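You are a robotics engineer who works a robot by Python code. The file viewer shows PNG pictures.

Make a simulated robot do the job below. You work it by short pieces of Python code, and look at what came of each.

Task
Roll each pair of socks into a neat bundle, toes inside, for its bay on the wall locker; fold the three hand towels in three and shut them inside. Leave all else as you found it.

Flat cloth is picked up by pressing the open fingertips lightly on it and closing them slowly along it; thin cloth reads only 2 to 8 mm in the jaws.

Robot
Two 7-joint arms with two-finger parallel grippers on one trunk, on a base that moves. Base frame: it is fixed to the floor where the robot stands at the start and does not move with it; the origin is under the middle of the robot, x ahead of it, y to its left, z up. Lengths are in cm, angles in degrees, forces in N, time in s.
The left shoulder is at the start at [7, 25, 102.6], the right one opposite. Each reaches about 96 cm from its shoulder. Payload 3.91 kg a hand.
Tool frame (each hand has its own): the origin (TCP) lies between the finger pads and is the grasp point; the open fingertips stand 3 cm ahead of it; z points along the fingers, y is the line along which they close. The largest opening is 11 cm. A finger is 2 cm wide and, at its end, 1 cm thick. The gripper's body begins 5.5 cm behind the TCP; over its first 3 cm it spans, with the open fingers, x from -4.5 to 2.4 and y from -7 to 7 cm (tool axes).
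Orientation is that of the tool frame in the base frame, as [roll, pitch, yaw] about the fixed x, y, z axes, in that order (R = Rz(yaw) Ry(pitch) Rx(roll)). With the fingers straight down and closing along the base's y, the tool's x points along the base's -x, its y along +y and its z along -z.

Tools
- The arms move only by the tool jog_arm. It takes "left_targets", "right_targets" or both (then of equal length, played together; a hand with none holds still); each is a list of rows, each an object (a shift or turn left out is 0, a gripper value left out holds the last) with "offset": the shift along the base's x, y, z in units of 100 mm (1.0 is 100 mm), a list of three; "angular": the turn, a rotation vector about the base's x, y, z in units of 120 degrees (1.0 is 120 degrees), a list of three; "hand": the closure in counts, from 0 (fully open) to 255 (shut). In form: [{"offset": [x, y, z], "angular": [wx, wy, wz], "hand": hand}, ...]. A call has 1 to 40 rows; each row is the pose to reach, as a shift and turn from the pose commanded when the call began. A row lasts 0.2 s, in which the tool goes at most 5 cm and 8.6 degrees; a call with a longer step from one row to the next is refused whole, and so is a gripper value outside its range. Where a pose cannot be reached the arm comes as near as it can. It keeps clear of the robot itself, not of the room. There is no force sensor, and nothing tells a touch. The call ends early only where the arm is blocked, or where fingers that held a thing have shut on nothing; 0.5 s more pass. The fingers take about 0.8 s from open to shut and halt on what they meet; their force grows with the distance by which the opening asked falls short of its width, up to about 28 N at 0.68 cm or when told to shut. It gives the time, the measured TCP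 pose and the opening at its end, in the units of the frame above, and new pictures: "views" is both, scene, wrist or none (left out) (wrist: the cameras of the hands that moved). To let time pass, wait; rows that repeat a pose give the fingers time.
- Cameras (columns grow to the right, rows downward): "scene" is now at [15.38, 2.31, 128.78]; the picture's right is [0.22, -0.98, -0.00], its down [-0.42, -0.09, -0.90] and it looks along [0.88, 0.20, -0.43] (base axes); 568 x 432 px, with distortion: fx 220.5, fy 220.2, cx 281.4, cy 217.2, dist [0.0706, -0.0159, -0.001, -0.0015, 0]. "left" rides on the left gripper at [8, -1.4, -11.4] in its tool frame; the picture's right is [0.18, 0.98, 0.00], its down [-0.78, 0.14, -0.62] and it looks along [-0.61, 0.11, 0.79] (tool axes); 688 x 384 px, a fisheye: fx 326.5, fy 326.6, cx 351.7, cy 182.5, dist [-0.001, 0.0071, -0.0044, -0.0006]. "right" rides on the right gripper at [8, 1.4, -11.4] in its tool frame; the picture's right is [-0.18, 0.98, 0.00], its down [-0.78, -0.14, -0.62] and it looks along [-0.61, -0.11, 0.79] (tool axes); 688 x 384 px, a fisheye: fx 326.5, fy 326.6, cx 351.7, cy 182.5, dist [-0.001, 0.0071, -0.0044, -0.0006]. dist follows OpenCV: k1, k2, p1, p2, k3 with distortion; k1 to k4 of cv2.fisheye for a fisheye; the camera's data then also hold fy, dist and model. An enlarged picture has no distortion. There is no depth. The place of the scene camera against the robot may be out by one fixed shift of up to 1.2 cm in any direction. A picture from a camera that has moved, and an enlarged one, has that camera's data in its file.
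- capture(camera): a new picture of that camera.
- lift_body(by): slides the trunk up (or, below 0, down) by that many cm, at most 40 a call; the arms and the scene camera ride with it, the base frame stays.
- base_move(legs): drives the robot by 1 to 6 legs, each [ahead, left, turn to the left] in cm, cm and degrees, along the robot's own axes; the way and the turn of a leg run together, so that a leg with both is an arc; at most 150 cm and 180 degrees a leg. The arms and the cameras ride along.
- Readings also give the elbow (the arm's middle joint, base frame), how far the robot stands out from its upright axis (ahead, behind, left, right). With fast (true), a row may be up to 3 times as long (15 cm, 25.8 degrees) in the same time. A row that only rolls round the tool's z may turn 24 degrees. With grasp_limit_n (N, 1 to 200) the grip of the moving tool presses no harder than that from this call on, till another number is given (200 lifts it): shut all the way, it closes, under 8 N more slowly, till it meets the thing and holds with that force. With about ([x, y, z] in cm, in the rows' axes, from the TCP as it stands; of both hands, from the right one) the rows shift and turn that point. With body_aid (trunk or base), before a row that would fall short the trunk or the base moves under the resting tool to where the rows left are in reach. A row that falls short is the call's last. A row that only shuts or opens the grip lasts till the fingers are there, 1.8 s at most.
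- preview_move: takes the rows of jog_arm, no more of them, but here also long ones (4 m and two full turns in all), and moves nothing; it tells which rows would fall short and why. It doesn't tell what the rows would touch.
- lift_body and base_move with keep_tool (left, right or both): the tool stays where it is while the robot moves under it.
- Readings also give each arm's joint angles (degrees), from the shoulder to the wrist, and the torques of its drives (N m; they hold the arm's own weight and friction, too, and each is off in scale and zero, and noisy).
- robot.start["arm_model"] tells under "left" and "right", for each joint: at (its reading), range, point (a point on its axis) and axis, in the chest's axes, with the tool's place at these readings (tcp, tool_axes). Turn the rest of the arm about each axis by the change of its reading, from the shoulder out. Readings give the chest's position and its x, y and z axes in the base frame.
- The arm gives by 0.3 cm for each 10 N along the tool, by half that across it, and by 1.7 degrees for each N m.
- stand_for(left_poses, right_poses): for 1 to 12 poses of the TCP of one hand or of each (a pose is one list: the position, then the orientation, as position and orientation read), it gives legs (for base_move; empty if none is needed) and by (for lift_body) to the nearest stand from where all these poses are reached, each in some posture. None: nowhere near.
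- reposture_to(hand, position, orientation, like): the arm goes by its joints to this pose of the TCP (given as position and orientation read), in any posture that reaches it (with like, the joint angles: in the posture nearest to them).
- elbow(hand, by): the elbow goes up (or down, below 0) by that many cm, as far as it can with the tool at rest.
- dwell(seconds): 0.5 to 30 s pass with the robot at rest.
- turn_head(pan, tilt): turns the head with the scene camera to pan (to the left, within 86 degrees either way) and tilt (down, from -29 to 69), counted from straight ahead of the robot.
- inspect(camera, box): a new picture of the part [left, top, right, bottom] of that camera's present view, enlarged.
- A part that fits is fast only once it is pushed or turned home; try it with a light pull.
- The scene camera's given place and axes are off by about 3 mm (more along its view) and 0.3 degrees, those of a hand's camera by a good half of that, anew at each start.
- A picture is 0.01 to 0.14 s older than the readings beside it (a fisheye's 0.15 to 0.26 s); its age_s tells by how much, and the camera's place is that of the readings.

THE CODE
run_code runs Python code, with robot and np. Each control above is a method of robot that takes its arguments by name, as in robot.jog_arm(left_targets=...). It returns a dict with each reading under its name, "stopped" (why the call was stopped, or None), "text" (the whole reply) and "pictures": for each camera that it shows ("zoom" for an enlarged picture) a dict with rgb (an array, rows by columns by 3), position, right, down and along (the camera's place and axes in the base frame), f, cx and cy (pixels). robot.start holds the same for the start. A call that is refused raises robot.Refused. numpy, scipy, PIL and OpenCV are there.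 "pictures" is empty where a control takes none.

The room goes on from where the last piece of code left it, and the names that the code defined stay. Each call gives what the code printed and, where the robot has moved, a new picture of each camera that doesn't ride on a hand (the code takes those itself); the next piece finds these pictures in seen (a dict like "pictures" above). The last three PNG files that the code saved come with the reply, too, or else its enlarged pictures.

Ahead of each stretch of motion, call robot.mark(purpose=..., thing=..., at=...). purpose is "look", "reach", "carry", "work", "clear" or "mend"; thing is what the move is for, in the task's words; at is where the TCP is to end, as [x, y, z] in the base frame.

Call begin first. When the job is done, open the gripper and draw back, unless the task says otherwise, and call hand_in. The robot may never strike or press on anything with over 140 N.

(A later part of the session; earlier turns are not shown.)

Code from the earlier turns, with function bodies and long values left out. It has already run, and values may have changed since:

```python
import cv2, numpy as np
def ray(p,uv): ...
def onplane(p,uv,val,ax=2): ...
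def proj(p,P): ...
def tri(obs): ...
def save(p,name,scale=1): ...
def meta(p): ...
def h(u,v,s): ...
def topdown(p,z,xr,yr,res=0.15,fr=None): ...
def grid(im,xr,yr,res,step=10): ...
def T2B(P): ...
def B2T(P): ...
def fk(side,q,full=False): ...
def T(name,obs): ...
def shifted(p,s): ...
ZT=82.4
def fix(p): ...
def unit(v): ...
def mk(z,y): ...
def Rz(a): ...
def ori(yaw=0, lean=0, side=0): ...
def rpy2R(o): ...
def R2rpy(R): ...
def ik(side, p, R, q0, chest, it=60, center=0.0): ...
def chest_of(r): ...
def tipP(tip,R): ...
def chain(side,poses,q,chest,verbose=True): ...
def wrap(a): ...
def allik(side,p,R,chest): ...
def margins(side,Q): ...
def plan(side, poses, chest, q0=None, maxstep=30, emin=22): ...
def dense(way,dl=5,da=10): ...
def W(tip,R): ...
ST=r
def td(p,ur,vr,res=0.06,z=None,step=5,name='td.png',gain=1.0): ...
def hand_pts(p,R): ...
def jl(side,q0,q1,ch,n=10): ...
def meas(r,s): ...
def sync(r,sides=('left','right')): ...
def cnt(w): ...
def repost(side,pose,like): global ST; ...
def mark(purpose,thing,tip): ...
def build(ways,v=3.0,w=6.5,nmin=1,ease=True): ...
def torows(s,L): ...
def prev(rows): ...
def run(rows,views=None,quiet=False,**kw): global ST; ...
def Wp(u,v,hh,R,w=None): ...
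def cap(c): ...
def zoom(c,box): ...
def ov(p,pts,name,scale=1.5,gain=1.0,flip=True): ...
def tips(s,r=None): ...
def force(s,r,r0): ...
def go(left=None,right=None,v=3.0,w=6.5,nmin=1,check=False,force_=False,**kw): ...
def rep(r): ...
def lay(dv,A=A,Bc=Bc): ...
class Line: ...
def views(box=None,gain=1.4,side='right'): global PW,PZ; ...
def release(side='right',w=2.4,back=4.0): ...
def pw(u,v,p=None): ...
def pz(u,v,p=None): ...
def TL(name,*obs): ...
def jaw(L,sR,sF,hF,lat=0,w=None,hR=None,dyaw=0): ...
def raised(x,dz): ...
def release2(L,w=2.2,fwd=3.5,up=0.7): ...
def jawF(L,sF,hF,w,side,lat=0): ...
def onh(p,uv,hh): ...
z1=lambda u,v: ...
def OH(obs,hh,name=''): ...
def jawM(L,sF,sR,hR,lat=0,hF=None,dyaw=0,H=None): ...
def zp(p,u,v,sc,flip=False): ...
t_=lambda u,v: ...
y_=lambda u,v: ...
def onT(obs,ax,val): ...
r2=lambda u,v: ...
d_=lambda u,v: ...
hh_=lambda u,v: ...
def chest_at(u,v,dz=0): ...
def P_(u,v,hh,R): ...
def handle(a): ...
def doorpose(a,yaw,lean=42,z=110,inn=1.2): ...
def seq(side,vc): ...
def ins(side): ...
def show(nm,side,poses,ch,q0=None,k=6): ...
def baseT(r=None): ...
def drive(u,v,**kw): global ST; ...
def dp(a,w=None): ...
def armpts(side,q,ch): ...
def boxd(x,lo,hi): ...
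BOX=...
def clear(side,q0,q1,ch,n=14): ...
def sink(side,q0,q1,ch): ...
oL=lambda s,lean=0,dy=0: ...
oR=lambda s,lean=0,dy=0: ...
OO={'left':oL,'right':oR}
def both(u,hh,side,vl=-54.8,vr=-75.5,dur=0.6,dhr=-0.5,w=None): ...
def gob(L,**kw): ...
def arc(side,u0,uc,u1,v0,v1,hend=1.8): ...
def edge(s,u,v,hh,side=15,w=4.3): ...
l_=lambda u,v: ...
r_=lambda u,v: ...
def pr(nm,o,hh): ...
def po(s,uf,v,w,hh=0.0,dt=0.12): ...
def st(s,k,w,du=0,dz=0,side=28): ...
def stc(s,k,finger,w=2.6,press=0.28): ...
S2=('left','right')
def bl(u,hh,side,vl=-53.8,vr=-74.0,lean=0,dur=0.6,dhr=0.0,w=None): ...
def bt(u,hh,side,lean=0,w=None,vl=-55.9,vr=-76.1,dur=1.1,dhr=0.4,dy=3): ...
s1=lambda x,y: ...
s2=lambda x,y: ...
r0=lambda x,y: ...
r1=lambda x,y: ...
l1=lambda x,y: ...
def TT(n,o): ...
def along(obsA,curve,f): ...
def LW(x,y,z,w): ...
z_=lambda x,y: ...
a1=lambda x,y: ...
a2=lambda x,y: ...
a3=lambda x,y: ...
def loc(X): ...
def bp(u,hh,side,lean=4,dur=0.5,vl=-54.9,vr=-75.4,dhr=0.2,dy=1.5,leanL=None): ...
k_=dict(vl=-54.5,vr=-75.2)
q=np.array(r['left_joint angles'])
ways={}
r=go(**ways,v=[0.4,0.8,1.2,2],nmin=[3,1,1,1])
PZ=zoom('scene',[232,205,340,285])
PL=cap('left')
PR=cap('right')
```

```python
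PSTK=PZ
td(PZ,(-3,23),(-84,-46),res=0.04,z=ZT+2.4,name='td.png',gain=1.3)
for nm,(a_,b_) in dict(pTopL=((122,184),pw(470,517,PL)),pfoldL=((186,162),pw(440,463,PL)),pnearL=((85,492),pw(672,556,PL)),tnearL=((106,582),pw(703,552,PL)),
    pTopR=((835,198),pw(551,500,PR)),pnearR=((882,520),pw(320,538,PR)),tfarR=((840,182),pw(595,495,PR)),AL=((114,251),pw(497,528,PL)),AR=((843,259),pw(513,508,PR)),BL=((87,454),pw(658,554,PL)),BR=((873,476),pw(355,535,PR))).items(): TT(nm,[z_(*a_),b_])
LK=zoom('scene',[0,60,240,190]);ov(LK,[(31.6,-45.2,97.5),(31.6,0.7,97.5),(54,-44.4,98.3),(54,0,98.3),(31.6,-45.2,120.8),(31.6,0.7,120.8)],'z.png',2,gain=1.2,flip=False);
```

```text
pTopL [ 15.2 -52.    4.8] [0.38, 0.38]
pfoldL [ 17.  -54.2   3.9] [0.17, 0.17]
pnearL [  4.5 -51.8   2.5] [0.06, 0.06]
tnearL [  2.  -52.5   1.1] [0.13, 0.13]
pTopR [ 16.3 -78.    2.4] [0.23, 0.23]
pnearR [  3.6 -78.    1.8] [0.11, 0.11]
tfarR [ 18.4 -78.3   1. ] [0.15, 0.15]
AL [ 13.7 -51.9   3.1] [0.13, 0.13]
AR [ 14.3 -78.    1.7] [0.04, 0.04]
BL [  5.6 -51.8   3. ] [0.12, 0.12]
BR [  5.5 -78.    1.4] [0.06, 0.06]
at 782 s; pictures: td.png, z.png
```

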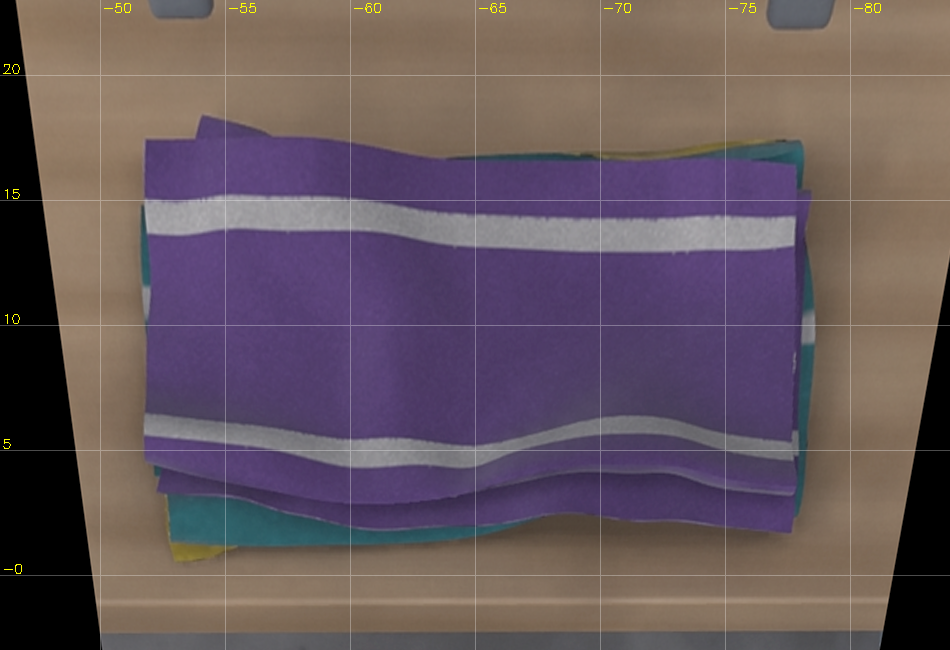

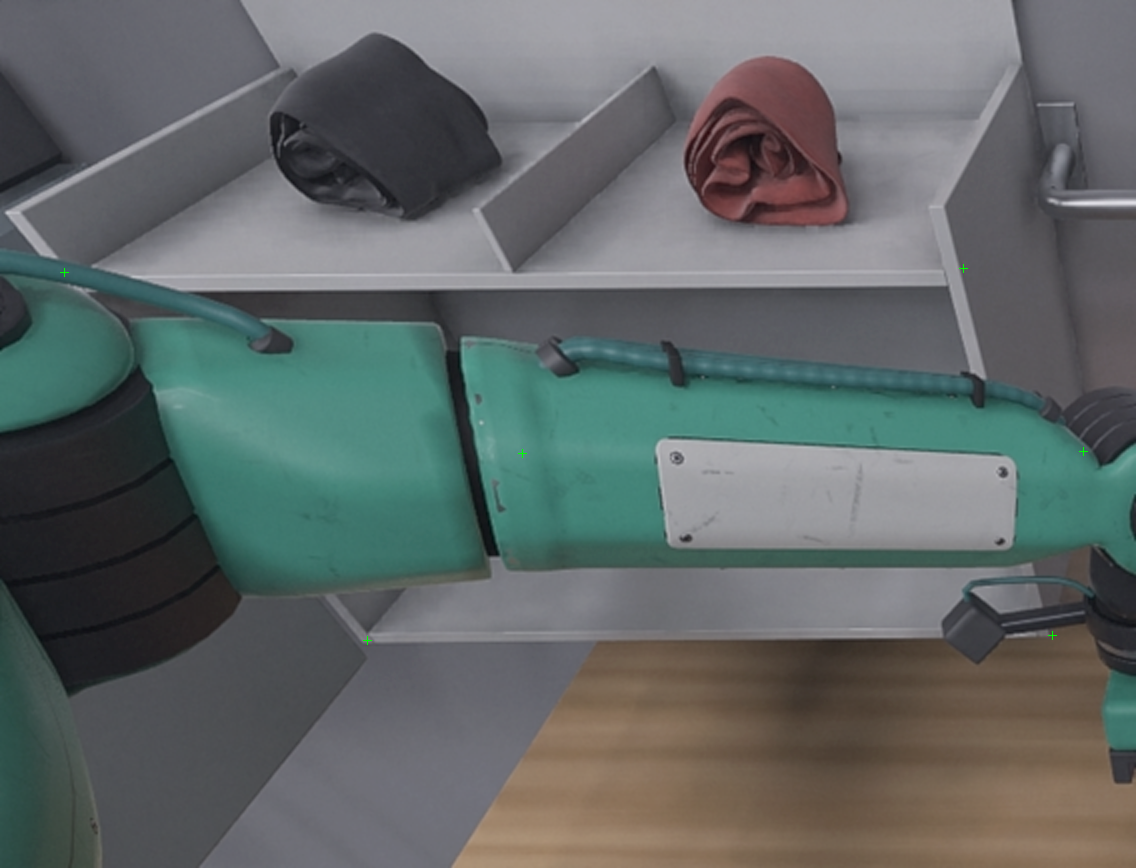

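```python
def chest_h(u,v,hd,dz=0):
    c=chest_at(0,0,dz);Rh=Rz(hd);return (np.r_[u,v,0]+Rh@c[0],Rh@c[1])
print(chest_of(ST),chest_h(*baseT()))
def table(side,pose,ch,q0=None):
    Q,el=allik(side,pose[0],pose[1],ch);E=el@ch[1].T+ch[0];M=margins(side,Q)
    ok=(M.min(1)>4)&(Q[:,5]<0)&(np.abs(Q[:,1])<95)
    for i in np.where(ok)[0][::max(1,ok.sum()//9)]:
        cl=[round(float(min(boxd(x,*b_)-r_ for x,r_ in armpts(side,Q[i],ch)[11:])),1) for b_ in (BOX[0],BOX[5])]
        print('   ',np.round(Q[i]).astype(int),'elb',np.round(E[i]),'door,table',cl)
ch=chest_of(ST)
print('grip L');table('left',Wp(-0.3,-58.2,0.4,oL(88)),ch)
print('grip R');table('right',Wp(-0.3,-72.2,0.4,oR(88)),ch)
for b in [(-42,-47,0),(-44,-52,12)]:
    ch=chest_h(*b);print(b)
    for nm,(u,z,sd) in dict(pre=(22,108,90),deep=(45,107.5,90),end=(41.4,100,50)).items():
        print(nm,'L');table('left',Wp(u,-16.5,z-ZT,oL(sd)),ch)
        o=allik('right',*Wp(u,-30.5,z-ZT,oR(sd))[:2],ch);print(nm,'R J4',None if o is None else round(o[0][0,3]))
```

```text
(array([-43.79, -64.92, 123.53]), array([[ 1.  ,  0.01,  0.  ],
       [-0.01,  1.  , -0.  ],
       [-0.  ,  0.  ,  1.  ]])) (array([-43.62, -66.02, 123.79]), array([[ 1.  ,  0.01,  0.  ],
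       [-0.01,  1.  , -0.01],
       [-0.  ,  0.01,  1.  ]]))
grip L
    [ -36  -15  -18  113 -144  -13   32] elb [-58. -51.  91.] door,table [51.6, 17.3]
    [ -32   -6  -25  113 -115  -21    9] elb [-56. -45.  89.] door,table [49.2, 17.3]
    [ -27    3  -32  113 -102  -31    1] elb [-54. -39.  87.] door,table [45.5, 17.3]
    [-22  10 -39 113 -94 -41  -1] elb [-50. -34.  86.] door,table [40.3, 17.3]
    [-15  17 -48 113 -88 -51  -1] elb [-46. -29.  86.] door,table [34.2, 17.3]
    [ -7  23 -58 113 -82 -61   0] elb [-40. -26.  86.] door,table [28.0, 17.3]
    [  3  27 -70 113 -77 -71   2] elb [-34. -23.  87.] door,table [22.1, 17.2]
    [ 13  30 -82 113 -72 -81   5] elb [-28. -22.  89.] door,table [17.2, 17.2]
    [ 25  30 -95 113 -66 -91   8] elb [-22. -22.  91.] door,table [14.0, 16.6]
    [  35   28 -107  113  -59 -100   13] elb [-16. -23.  93.] door,table [13.7, 12.7]
    [  45   25 -119  113  -51 -109   19] elb [-11. -25.  96.] door,table [15.7, 10.9]
grip R
    [  48   23 -122  113  -49 -110   21] elb [ -10. -104.   97.] door,table [66.3, 11.0]
    [  39   28 -111  113  -57 -102   15] elb [ -15. -107.   94.] door,table [66.3, 12.5]
    [ 28  30 -98 113 -64 -93  10] elb [ -21. -108.   92.] door,table [66.3, 16.0]
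    [ 17  30 -85 113 -70 -83   6] elb [ -27. -108.   89.] door,table [66.3, 17.2]
    [  6  29 -73 113 -75 -73   3] elb [ -33. -107.   87.] door,table [66.3, 17.2]
    [ -4  25 -61 113 -81 -63   0] elb [ -39. -105.   86.] door,table [66.3, 17.3]
    [-13  19 -51 113 -86 -53  -1] elb [ -45. -102.   86.] door,table [66.3, 17.3]
    [-20  13 -42 113 -92 -43  -1] elb [-49. -97.  86.] door,table [66.3, 17.3]
    [-26   5 -34 113 -99 -32   0] elb [-53. -92.  87.] door,table [66.3, 17.3]
    [ -31   -3  -26  113 -111  -22    6] elb [-56. -87.  88.] door,table [66.3, 17.3]
    [ -34  -12  -20  113 -134  -14   24] elb [-58. -81.  90.] door,table [66.2, 17.3]
(-42, -47, 0)
pre L
    [  13  -18   24  126   25  -52 -129] elb [-24. -35.  87.] door,table [9.1, 13.2]
    [   8   -5   15  126   19  -46 -111] elb [-27. -26.  84.] door,table [9.1, 13.7]
    [  6   8   7 126  11 -42 -90] elb [-29. -17.  85.] door,table [8.4, 14.1]
    [  5  22  -1 126   0 -41 -68] elb [-29.  -8.  87.] door,table [2.9, 15.0]
    [  6  35 -10 126 -10 -42 -46] elb [-29.   0.  92.] door,table [-2.0, 16.5]
    [ 11  49 -22 126 -19 -46 -25] elb [-27.   7.  98.] door,table [-6.1, 18.4]
    [ 24  61 -40 126 -25 -51  -7] elb [-25.  11. 106.] door,table [-6.2, 20.2]
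    [ 50  68 -72 126 -28 -58   9] elb [-21.  13. 114.] door,table [-6.2, 20.7]
    [  87   67 -115  126  -29  -65   24] elb [-17.  13. 122.] door,table [-6.2, 20.7]
pre R J4 91
deep L
    [  42  -18   34   84   24  -37 -145] elb [ -8. -34.  96.] door,table [9.1, 8.7]
    [  37   -9   21   84   21  -33 -127] elb [ -9. -28.  93.] door,table [9.1, 7.1]
    [  35    1    9   84   15  -29 -107] elb [-10. -22.  92.] door,table [9.1, 6.5]
    [ 34  12  -4  84   7 -27 -84] elb [-11. -15.  92.] door,table [6.4, 7.1]
    [ 36  22 -16  84  -4 -27 -59] elb [-11.  -9.  95.] door,table [-0.3, 8.8]
    [ 41  31 -31  84 -13 -28 -36] elb [-10.  -3.  99.] door,table [-6.2, 11.8]
    [ 49  39 -48  84 -20 -32 -15] elb [ -9.   1. 104.] door,table [-7.0, 15.7]
    [ 60  45 -68  84 -24 -36   4] elb [ -8.   4. 110.] door,table [-7.0, 20.2]
    [ 75  47 -90  84 -25 -40  20] elb [ -6.   4. 116.] door,table [-7.0, 20.3]
    [  89   44 -113   84  -24  -45   35] elb [ -4.   3. 122.] door,table [-6.6, 20.3]
    [ 101   39 -133   84  -22  -49   49] elb [ -2.   1. 128.] door,table [-3.3, 20.3]
deep R J4 41
end L
    [  48  -17   34   83  -14  -73 -121] elb [ -5. -34.  99.] door,table [9.1, 10.5]
    [  44   -8   20   83   -5  -75 -109] elb [ -6. -28.  96.] door,table [9.1, 8.0]
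    [ 41   2   8  83   3 -75 -98] elb [ -7. -21.  95.] door,table [9.1, 7.2]
    [ 41  12  -4  83  12 -73 -87] elb [ -7. -15.  95.] door,table [5.5, 8.0]
    [ 43  22 -17  83  20 -70 -75] elb [-8. -9. 98.] door,table [-0.9, 10.2]
    [ 48  31 -32  83  27 -66 -65] elb [ -8.  -3. 102.] door,table [-6.4, 13.8]
    [ 56  39 -49  83  34 -60 -54] elb [ -7.   1. 107.] door,table [-7.0, 18.7]
    [ 67  45 -69  83  40 -54 -44] elb [ -7.   4. 113.] door,table [-7.0, 24.4]
    [ 82  46 -91  83  45 -46 -33] elb [ -6.   4. 120.] door,table [-7.0, 26.9]
    [  96   44 -114   83   48  -38  -22] elb [ -4.   3. 126.] door,table [-4.0, 27.0]
    [ 107   39 -134   83   49  -30   -9] elb [ -3.   0. 132.] door,table [-0.6, 27.0]
end R J4 41
(-44, -52, 12)
pre L
    [  20  -18   17  113   28  -50 -132] elb [-25. -36.  88.] door,table [9.1, 14.1]
    [  17   -6    7  113   24  -44 -115] elb [-28. -28.  86.] door,table [9.1, 14.4]
    [ 16   7  -2 113  18 -39 -96] elb [-30. -19.  86.] door,table [9.0, 14.9]
    [ 18  20 -12 113   8 -36 -74] elb [-31. -11.  89.] door,table [4.8, 15.9]
    [ 23  32 -24 113  -3 -35 -50] elb [-31.  -4.  93.] door,table [0.5, 17.5]
    [ 31  43 -39 113 -14 -37 -27] elb [-31.   2.  99.] door,table [-3.0, 19.2]
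    [ 45  52 -59 113 -22 -42  -6] elb [-29.   7. 106.] door,table [-5.4, 20.6]
    [ 66  56 -85 113 -26 -47  12] elb [-26.   9. 114.] door,table [-6.2, 20.7]
    [  88   54 -113  113  -29  -54   28] elb [-23.   9. 122.] door,table [-6.2, 20.7]
    [ 105   47 -135  113  -28  -60   42] elb [-20.   6. 130.] door,table [-5.7, 20.8]
pre R J4 90
deep L
    [  49  -18   27   64   32  -30 -150] elb [-10. -32. 100.] door,table [9.1, 12.6]
    [  46  -10   12   64   31  -25 -134] elb [-11. -27.  98.] door,table [9.1, 11.2]
    [  46   -2   -2   64   26  -21 -114] elb [-12. -22.  97.] door,table [9.0, 10.9]
    [ 47   6 -16  64  17 -18 -90] elb [-13. -17.  98.] door,table [7.5, 11.7]
    [ 50  14 -30  64   2 -17 -60] elb [-13. -12. 100.] door,table [2.7, 13.3]
    [ 55  20 -45  64 -14 -17 -30] elb [-13.  -8. 103.] door,table [-1.3, 15.8]
    [ 62  25 -62  64 -25 -20  -5] elb [-12.  -5. 107.] door,table [-4.3, 18.9]
    [ 71  28 -79  64 -30 -24  16] elb [-11.  -3. 112.] door,table [-6.1, 20.2]
    [ 80  28 -97  64 -32 -29  33] elb [-10.  -3. 117.] door,table [-6.4, 20.3]
    [  89   26 -115   64  -31  -34   47] elb [ -9.  -4. 122.] door,table [-4.9, 20.3]
    [  96   21 -132   64  -28  -38   60] elb [ -7.  -7. 126.] door,table [-0.2, 20.4]
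deep R J4 45
end L
    [  55  -18   27   63  -11  -65 -118] elb [ -8. -31. 103.] door,table [9.1, 15.1]
    [  52  -10   12   63   -2  -66 -108] elb [ -9. -27. 101.] door,table [9.1, 13.6]
    [ 52  -2  -2  63   8 -65 -99] elb [ -9. -22. 100.] door,table [9.0, 13.4]
    [ 53   6 -16  63  17 -63 -89] elb [-10. -17. 101.] door,table [7.3, 14.4]
    [ 56  13 -30  63  26 -60 -80] elb [-11. -12. 103.] door,table [2.6, 16.4]
    [ 61  20 -45  63  35 -56 -72] elb [-11.  -8. 107.] door,table [-1.4, 19.4]
    [ 68  25 -62  63  44 -50 -63] elb [-11.  -5. 111.] door,table [-4.3, 22.8]
    [ 77  27 -79  63  52 -44 -55] elb [-10.  -4. 116.] door,table [-5.9, 26.6]
    [ 86  28 -97  63  59 -37 -48] elb [ -9.  -3. 121.] door,table [-6.2, 26.9]
    [  94   25 -115   63   67  -29  -40] elb [ -9.  -5. 126.] door,table [-1.8, 27.0]
    [ 102   21 -132   63   74  -21  -33] elb [ -8.  -7. 130.] door,table [2.2, 27.0]
end R J4 45
at 782 s; pictures: none, as the robot has not moved
```

```python
VL,VR=-58.2,-72.2
mark('reach','stack of hand towels',(11.5,VL,ZT+0.7))
r0_=ST
r=go(left=[Wp(11.5,VL,5,oL(0.65,2),3.0),Wp(11.5,VL,1.6,oL(0.65,2),3.0),Wp(11.5,VL,0.6,oL(0.65,2),3.0)],
     right=[Wp(12,VR,5,oR(0,2),3.0),Wp(12,VR,1.6,oR(0,2),3.0),Wp(12,VR,0.6,oR(0,2),3.0)],v=[2,1.1,0.4])
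print(force('left',r,r0_),force('right',r,r0_))
PL=cap('left');ov(PL,[],'l.png',gain=1.4)
PR=cap('right');ov(PR,[],'r.png',gain=1.4)
PZ=zoom('scene',[232,205,340,285]);ov(PZ,[],'z.png',1.8,gain=1.3,flip=False);
```

```text
L tip [ 11.31 -58.24   0.67] err [-0.2  -0.03  0.07] 0.4 w 2.95 q [90, 23, -118, 97, 85, -60, -14]
R tip [ 11.86 -72.26   0.78] err [-0.14 -0.07  0.18] 0.3 w 2.99 q [81, 26, -105, 95, 80, -70, -19]
t 784.7 stopped None
[0.31 1.   4.8 ] [ 0.63 -0.73  5.52]
at 785 s; pictures: scene, l.png, r.png, z.png
```

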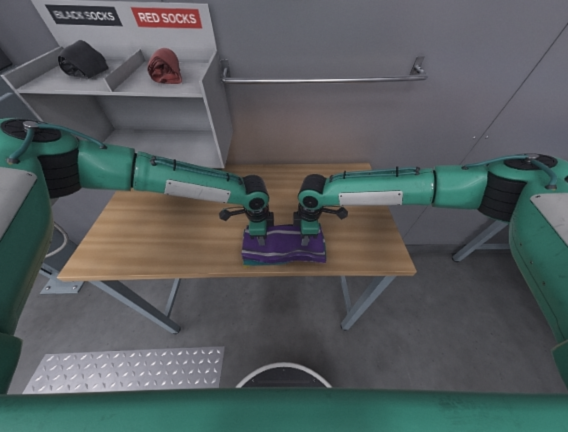

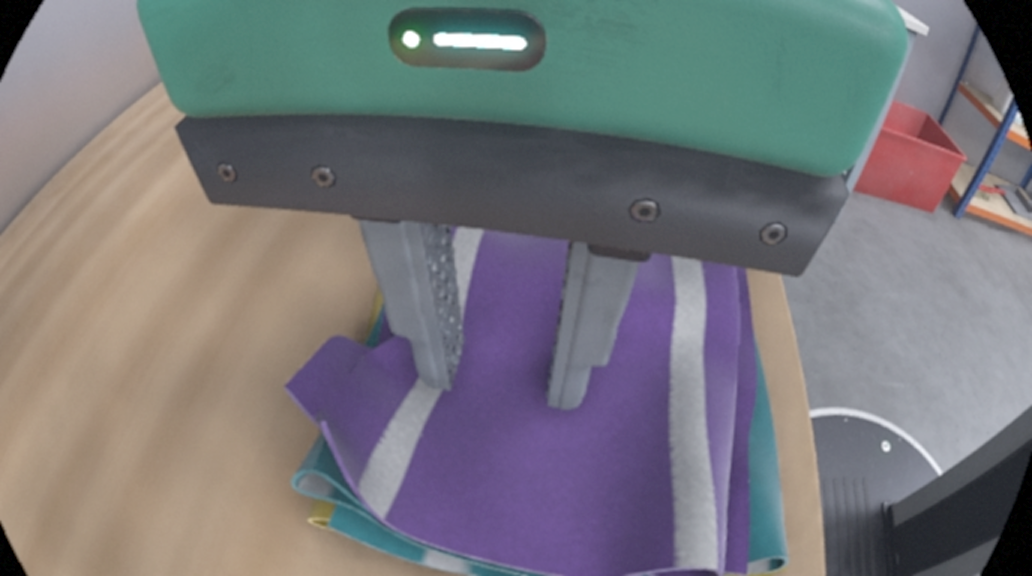

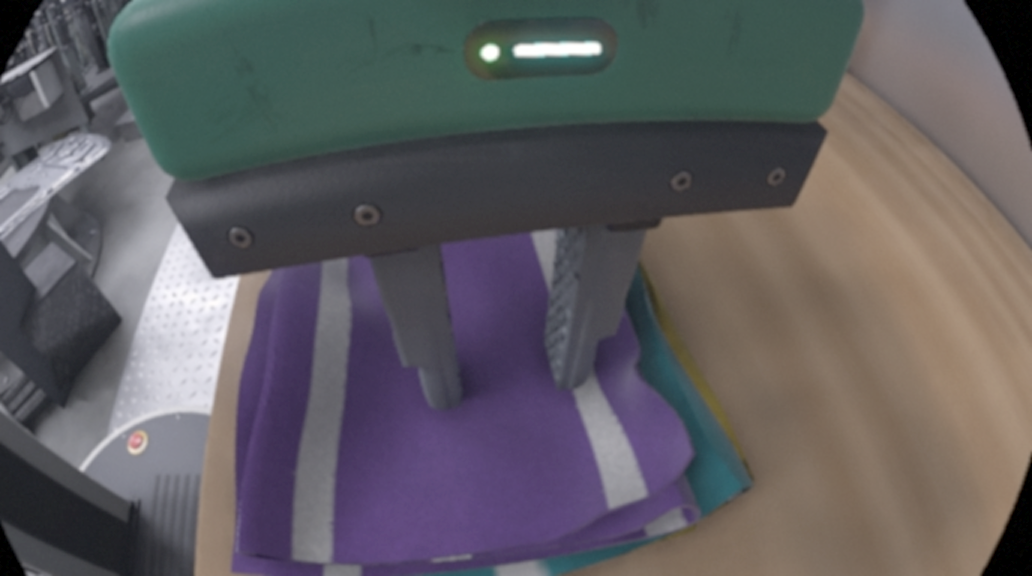

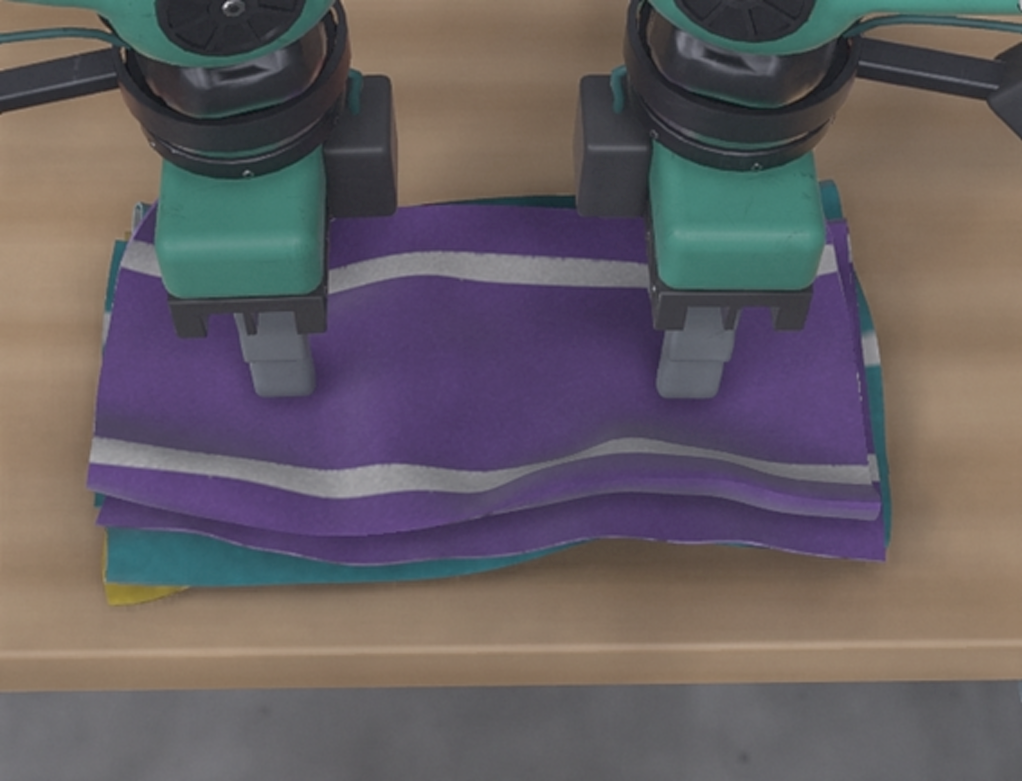

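```python
mark('carry','stack of hand towels',(4.3,VL,ZT+0.7))
r=go(left=[Wp(7.6,VL,0.55,oL(0.65,2))],right=[Wp(7.8,VR,0.6,oR(0,2))],v=0.6)
PL=cap('left');ov(PL,[],'l.png',gain=1.4)
PR=cap('right');ov(PR,[],'r.png',gain=1.4)
PZ=zoom('scene',[232,215,340,295]);ov(PZ,[],'z.png',1.8,gain=1.3,flip=False);
```

```text
L tip [  7.47 -58.25   0.67] err [-0.14 -0.04  0.12] 0.4 w 2.99 q [90, 24, -119, 104, 81, -60, -8]
R tip [  7.73 -72.3    0.68] err [-0.06 -0.11  0.08] 0.2 w 3.01 q [80, 27, -106, 102, 77, -70, -12]
t 786.6 stopped None
at 787 s; pictures: scene, l.png, r.png, z.png
```

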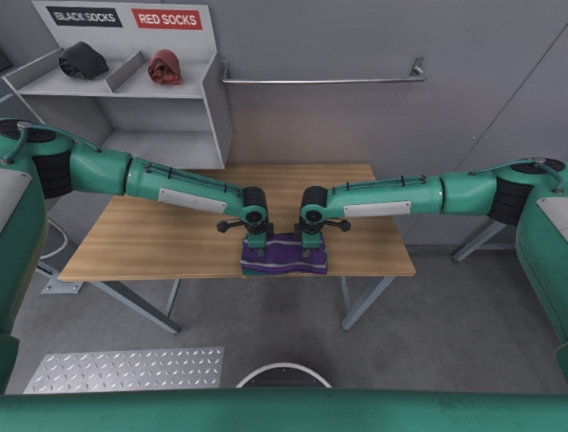

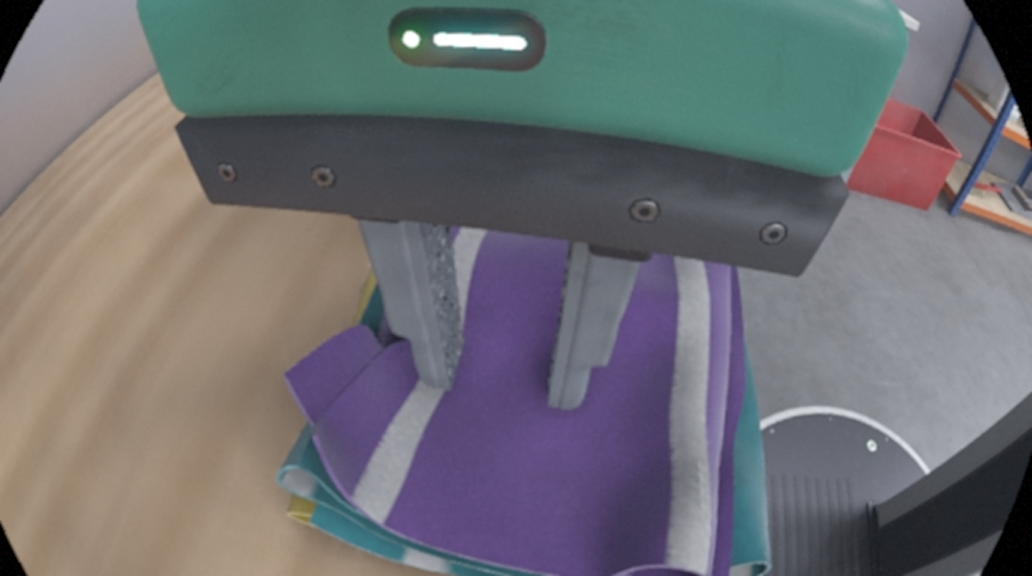

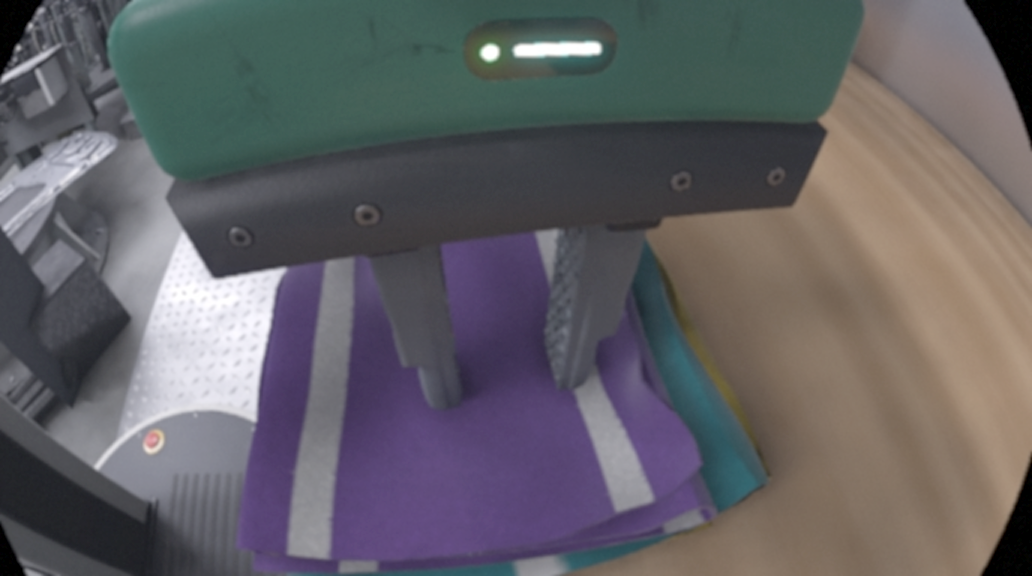

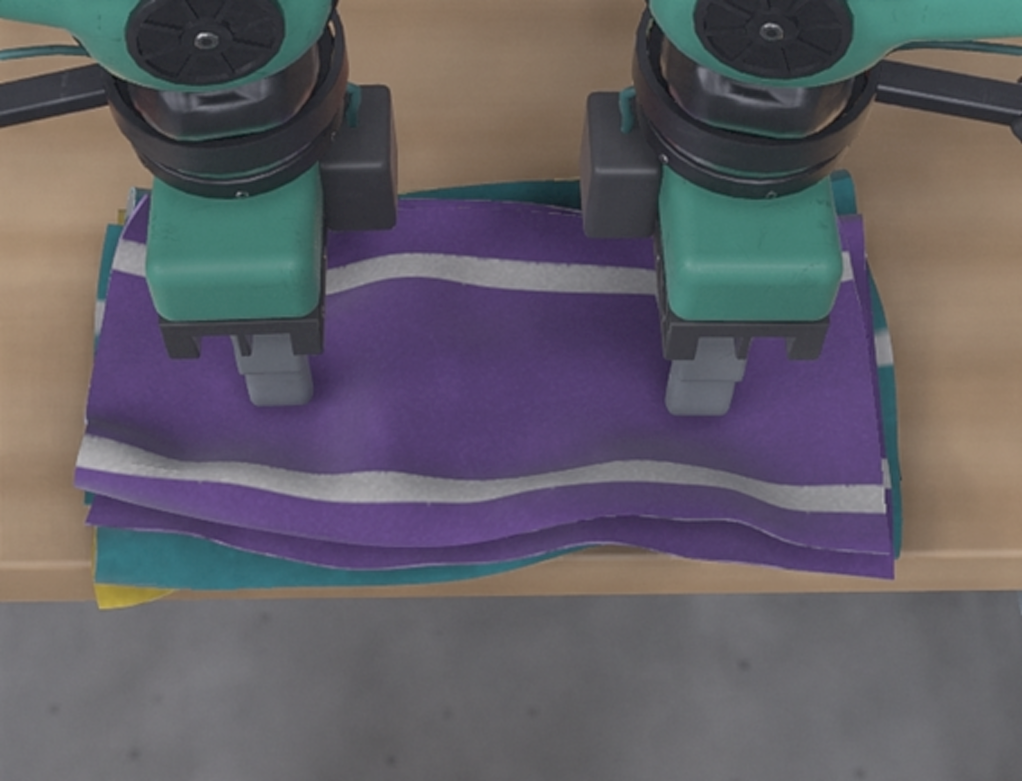

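```python
r=go(left=[Wp(3.3,VL,0.5,oL(0.65,2))],right=[Wp(3.2,VR,0.5,oR(0,2))],v=0.6)
PL=cap('left');ov(PL,[],'l.png',gain=1.4)
PR=cap('right');ov(PR,[],'r.png',gain=1.4)
PZ=zoom('scene',[232,225,340,305]);ov(PZ,[],'z.png',1.8,gain=1.3,flip=False);
```

```text
L tip [  3.21 -58.27   0.66] err [-0.11 -0.06  0.16] 0.5 w 2.99 q [91, 25, -120, 111, 78, -60, 0]
R tip [  3.08 -72.28   0.65] err [-0.12 -0.09  0.15] 0.2 w 3.01 q [80, 29, -108, 110, 74, -70, -5]
t 788.6 stopped None
at 789 s; pictures: scene, l.png, r.png, z.png
```

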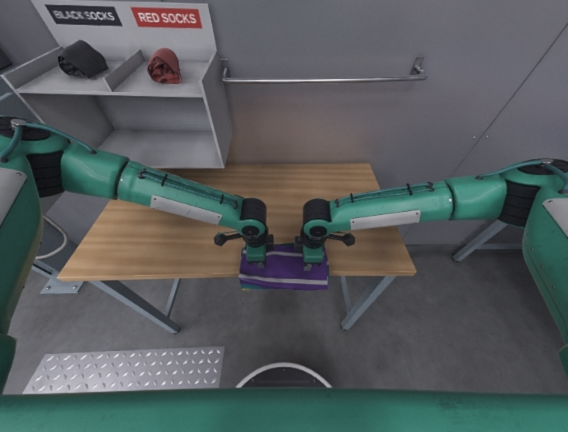

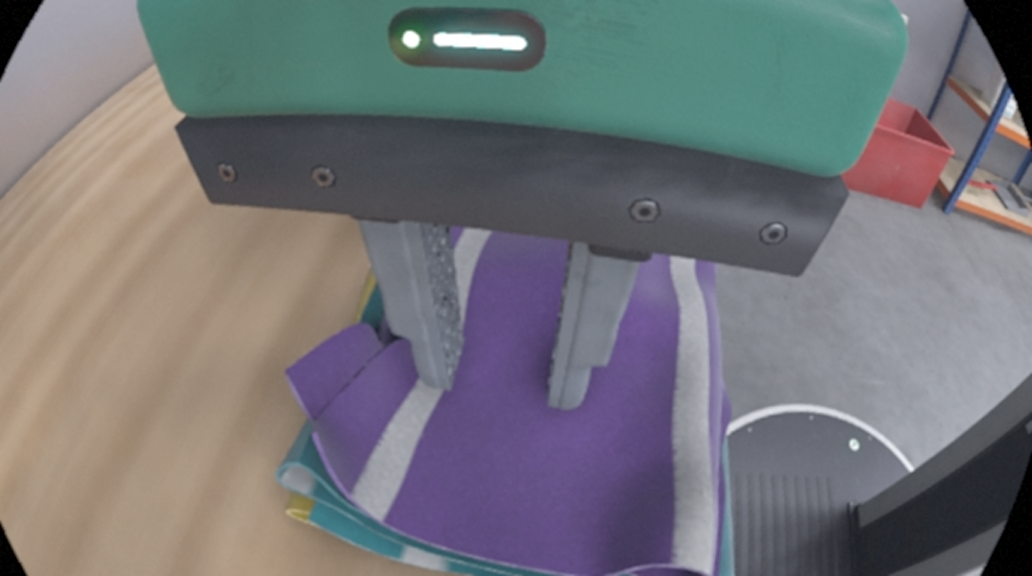

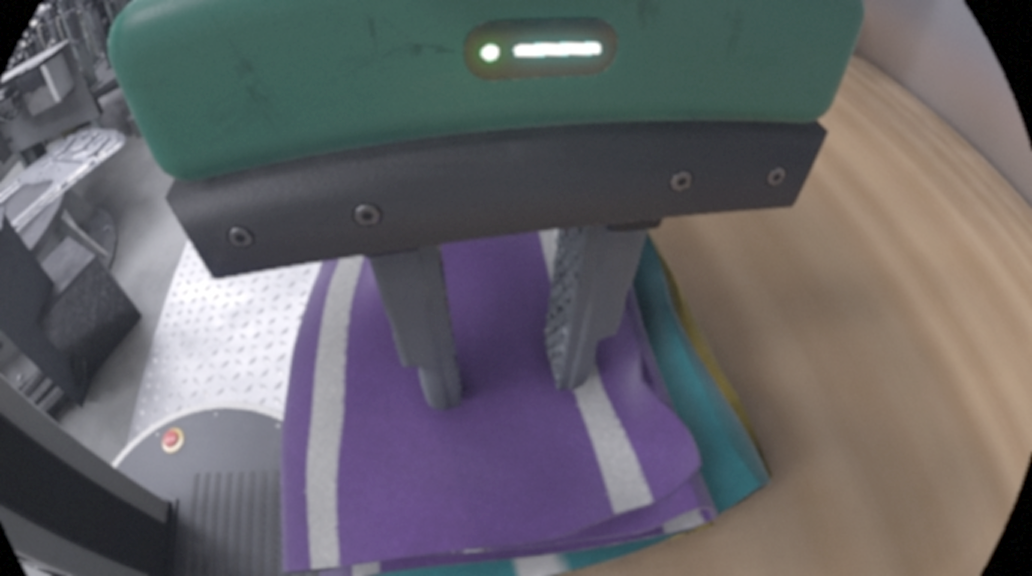

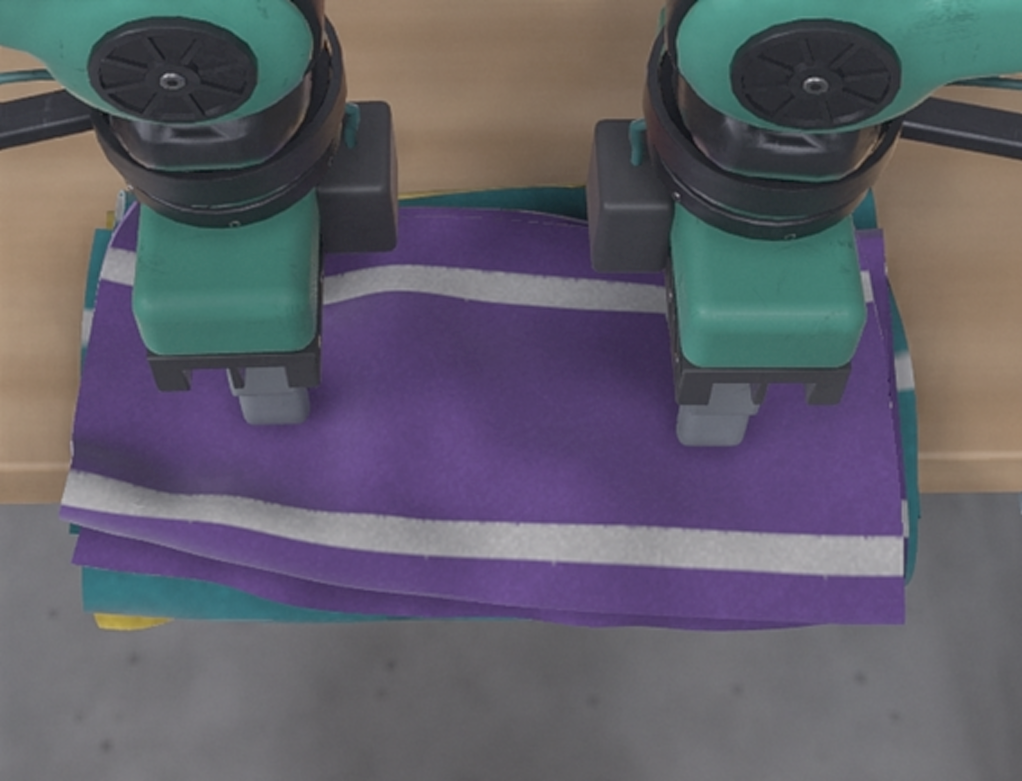

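```python
for nm,(x,y),L_ in [('teal L',(275,617),5.4),('purple R',(712,629),5.9),('yellow corner',(97,628),6)]:
    for hh in(0,-1,-2,-3,-4):
        X=onT(z_(x,y),2,ZT+hh);print(nm,hh,np.round(X[:2],1),round(float(np.hypot(X[0],hh-0.5)),1))
mark('reach','stack of hand towels',(-9,VL,ZT+0.2))
Lw=[Wp(3.2,VL,4.5,oL(3,2),3.2),Wp(-1,VL+0.2,7.5,oL(25,2),5),Wp(-8,VL+0.2,6,oL(58,1),7),Wp(-10,VL,0.3,oL(86,0),8)]
r=go(left=Lw,v=[1.5,2,2.5,2.2],w=7)
PL=cap('left');ov(PL,[],'l.png',gain=1.5)
PZ=zoom('scene',[215,225,345,325]);ov(PZ,[],'z.png',1.8,gain=1.3,flip=False);
```

```text
teal L 0 [ -5.  -58.3] 5.0
teal L -1 [ -4.6 -58.3] 4.8
teal L -2 [ -4.2 -58.2] 4.9
teal L -3 [ -3.8 -58.1] 5.2
teal L -4 [ -3.4 -58. ] 5.6
purple R 0 [ -5.5 -71.7] 5.5
purple R -1 [ -5.1 -71.9] 5.3
purple R -2 [ -4.7 -72. ] 5.3
purple R -3 [ -4.3 -72.1] 5.6
purple R -4 [ -3.9 -72.2] 6.0
yellow corner 0 [ -5.3 -52.9] 5.3
yellow corner -1 [ -4.9 -52.7] 5.1
yellow corner -2 [ -4.5 -52.6] 5.1
yellow corner -3 [ -4.1 -52.4] 5.4
yellow corner -4 [ -3.7 -52.2] 5.8
preview(15 rows): left hand would fall short: row 12, 13, 14, 15 (row 12: joint 3, 6 at its end (1 is at the shoulder); short by 1.4 cm and 7.0 degrees; another posture of the arm reaches the last pose; with body_aid the robot looks for a place from which the rows are in reach)
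Traceback (most recent call last):
  File "code260", line 6, in <module>
    r=go(left=Lw,v=[1.5,2,2.5,2.2],w=7)
  File "code23", line 10, in go
    if not ok and not force_: raise RuntimeError('preview failed')
                              ^^^^^^^^^^^^^^^^^^^^^^^^^^^^^^^^^^^^
RuntimeError: preview failed
at 789 s; pictures: scene
```

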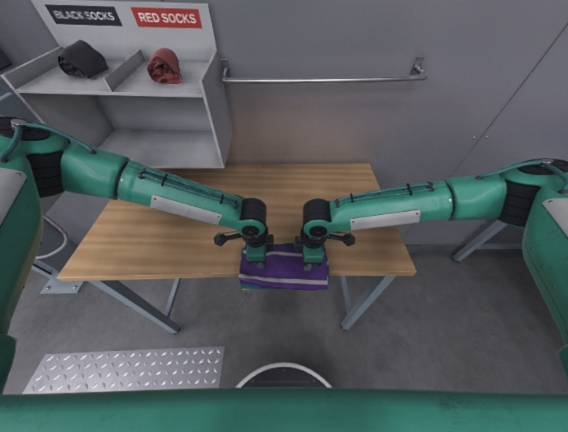

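```python
ch=chest_of(ST)
print(B2T(ST['left_elbow']) if 'left_elbow' in ST else [k for k in ST.keys()])
for nm,pose in dict(up=Wp(3.2,VL,4.5,oL(3,2)),mid=Wp(-8,VL,6,oL(58,1)),front=Wp(-9,VL,-0.3,oL(88))).items():
    print(nm);table('left',pose,ch)
```

```text
[ -0.01 -25.06 123.12]
up
    [  40   24  -56  114   48 -110  -22] elb [-12. -26.  96.] door,table [16.3, 10.8]
    [  46   27  -63  114   53 -105  -18] elb [-10. -24.  99.] door,table [14.3, 12.2]
    [ 53  29 -71 114  58 -99 -14] elb [ -8. -22. 102.] door,table [12.8, 14.5]
    [ 60  31 -79 114  62 -93 -10] elb [ -6. -21. 106.] door,table [11.8, 17.6]
    [ 68  32 -88 114  66 -87  -7] elb [ -4. -21. 110.] door,table [11.4, 21.2]
    [ 75  32 -96 114  70 -80  -4] elb [ -3. -21. 114.] door,table [11.6, 21.6]
    [  83   30 -105  114   73  -74   -2] elb [ -2. -22. 118.] door,table [12.3, 21.6]
    [  90   28 -113  114   76  -67    0] elb [ -1. -23. 122.] door,table [13.6, 21.6]
    [  96   25 -121  114   80  -60    1] elb [ -0. -25. 126.] door,table [16.0, 21.6]
    [ 102   22 -128  114   83  -53    3] elb [  0. -27. 130.] door,table [19.2, 21.6]
    [ 107   17 -134  114   86  -46    3] elb [  0. -30. 133.] door,table [23.0, 21.6]
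    [ 112   13 -140  114   90  -39    4] elb [  0. -33. 137.] door,table [27.2, 21.6]
mid
    [-46 -18 -31 139 -40 -41 -82] elb [-63. -53.  96.] door,table [51.3, 27.0]
    [-40  -9 -34 139 -45 -49 -70] elb [-61. -47.  92.] door,table [50.5, 27.0]
    [-34   0 -39 139 -48 -57 -60] elb [-58. -41.  89.] door,table [47.7, 27.0]
    [-26   8 -45 139 -49 -66 -52] elb [-53. -36.  87.] door,table [43.1, 27.0]
    [-18  15 -52 139 -48 -74 -43] elb [-48. -31.  86.] door,table [36.8, 26.9]
    [ -9  21 -60 139 -47 -83 -35] elb [-42. -27.  86.] door,table [30.0, 26.9]
    [  2  26 -70 139 -44 -91 -27] elb [-35. -24.  87.] door,table [23.4, 26.6]
    [ 14  29 -80 139 -40 -99 -19] elb [-28. -23.  88.] door,table [17.7, 21.7]
    [  26   29  -91  139  -35 -106   -9] elb [-21. -22.  91.] door,table [14.1, 16.0]
front
    [ -46  -10  -22  115 -153  -22   42] elb [-64. -47.  95.] door,table [53.4, 26.0]
    [ -42   -1  -29  115 -130  -29   23] elb [-63. -42.  93.] door,table [51.0, 26.0]
    [ -37    7  -36  115 -115  -37   13] elb [-60. -36.  91.] door,table [47.3, 26.0]
    [ -30   15  -45  115 -105  -47    7] elb [-56. -31.  89.] door,table [42.1, 26.0]
    [-23  21 -54 115 -98 -57   5] elb [-51. -27.  88.] door,table [35.9, 25.9]
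    [-14  26 -65 115 -91 -68   4] elb [-45. -24.  87.] door,table [29.7, 25.9]
    [ -3  29 -76 115 -86 -78   4] elb [-38. -22.  88.] door,table [23.9, 25.9]
    [  8  30 -89 115 -80 -89   5] elb [-32. -22.  88.] door,table [19.0, 25.5]
    [  19   30 -102  115  -74  -99    8] elb [-26. -22.  89.] door,table [15.8, 19.5]
    [  30   27 -114  115  -67 -109   11] elb [-20. -24.  91.] door,table [15.4, 14.4]
at 789 s; pictures: none, as the robot has not moved
```

```python
mark('reach','stack of hand towels',(-8,VL,ZT-0.5))
r=go(left=[Wp(3.2,VL,4.5,oL(3,2),3.2)],v=1.3,quiet=True)
r=robot.elbow(hand='left',by=-20);ST=r;rep(r);print(B2T(r['left_elbow']))
Lw=[Wp(-1,VL,6.2,oL(26,2),5),Wp(-6,VL,3.6,oL(60,1),7),Wp(-8,VL,-0.5,oL(86,0),8.5)]
go(left=Lw,v=[2,2.2,2],w=7,check=True)
```

```text
L tip [  3.16 -58.22   4.48] err [-0.04 -0.01 -0.02] 0.1 w 3.28 q [59, 31, -79, 115, 61, -93, -10]
R tip [  3.07 -72.29   0.63] err [-0.13 -0.1   0.13] 0.2 w 3.01 q [80, 29, -108, 110, 74, -70, -5]
t 793.0 stopped None
[ -6.44 -21.35 106.1 ]
preview(12 rows): every row is in reach
at 793 s; pictures: scene
```

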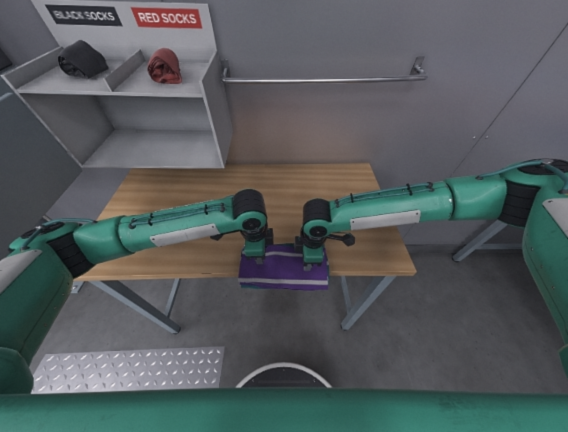

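```python
r=go(left=Lw,v=[2,2.2,2],w=7);print(B2T(r['left_elbow']))
PL=cap('left');ov(PL,[],'l.png',gain=1.5)
PZ=zoom('scene',[215,225,345,325]);ov(PZ,[],'z.png',1.8,gain=1.3,flip=False);
```

```text
L tip [ -8.12 -58.33  -0.5 ] err [-0.12 -0.14 -0.01] 0.1 w 8.48 q [34, 25, -117, 115, -62, -111, 14]
R tip [  3.06 -72.28   0.63] err [-0.14 -0.09  0.13] 0.2 w 3.01 q [80, 29, -108, 110, 74, -70, -6]
t 795.9 stopped None
[-17.23 -24.9   92.5 ]
at 796 s; pictures: scene, l.png, z.png
```

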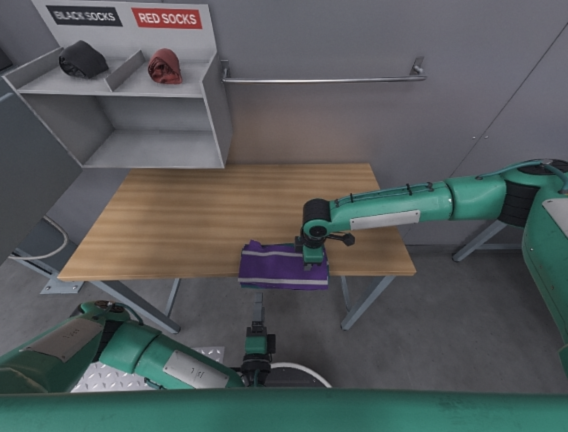

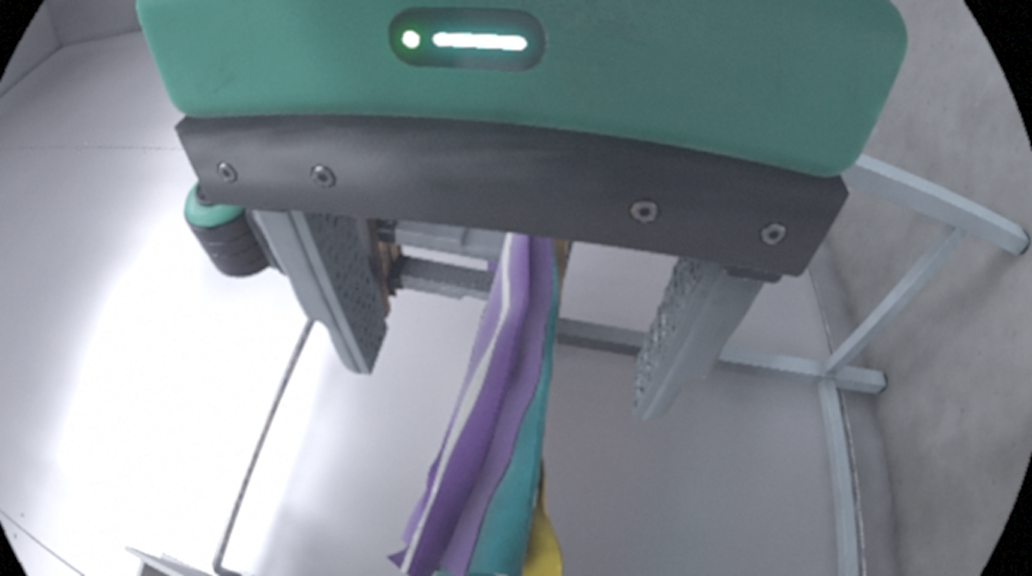

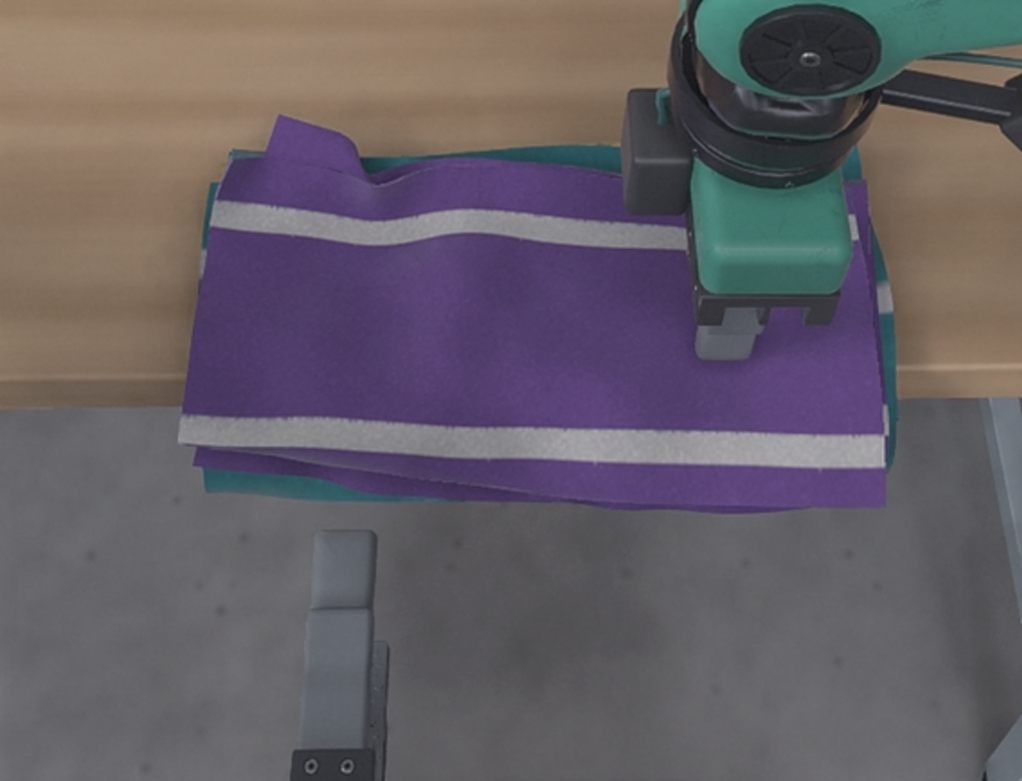

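```python
A2=zoom('left',[260,0,460,235]);ov(A2,[],'l.png',1.4,gain=1.4)
sc=[(205,490),(300,498),(440,501),(560,503),(700,513),(885,505)]
for o in [pw(527,570,PL),pw(535,490,PL),pw(543,430,PL),pw(551,370,PL),pw(558,300,PL)]: along(o,sc,z_)
sc2=[(180,443),(300,455),(420,475),(560,493),(700,505)]
for o in [pw(430,570,PL),pw(470,470,PL),pw(505,380,PL),pw(527,300,PL)]: along(o,sc2,z_)
print(onT(pw(558,545,PL),1,-53)-[0,0,ZT],onT(pw(545,505,PL),1,-54.5)-[0,0,ZT], onT(pw(568,255,PL),0,0)-[0,0,ZT])
```

```text
[ -3.4 -52.6  -2.8] 0.04 [219.25 491.2 ]
[ -3.8 -55.8  -2.5] 0.03 [300. 498.]
[ -3.9 -58.4  -2.5] 0.03 [370.  499.5]
[ -4.  -61.2  -2.4] 0.03 [440. 501.]
[ -4.2 -65.   -2.3] 0.02 [542.  502.7]
[ -3.1 -52.    0.8] 0.02 [192.  444.2]
[ -3.3 -56.2   0.1] 0.05 [306. 456.]
[ -3.8 -60.4  -0.5] 0.01 [420. 475.]
[ -4.2 -64.6  -0.8] 0.03 [532.  489.4]
[ -7.91 -53.    -3.17] [ -6.69 -54.5   -2.73] [  0.   -72.1   -2.82]
at 796 s; pictures: l.png
```

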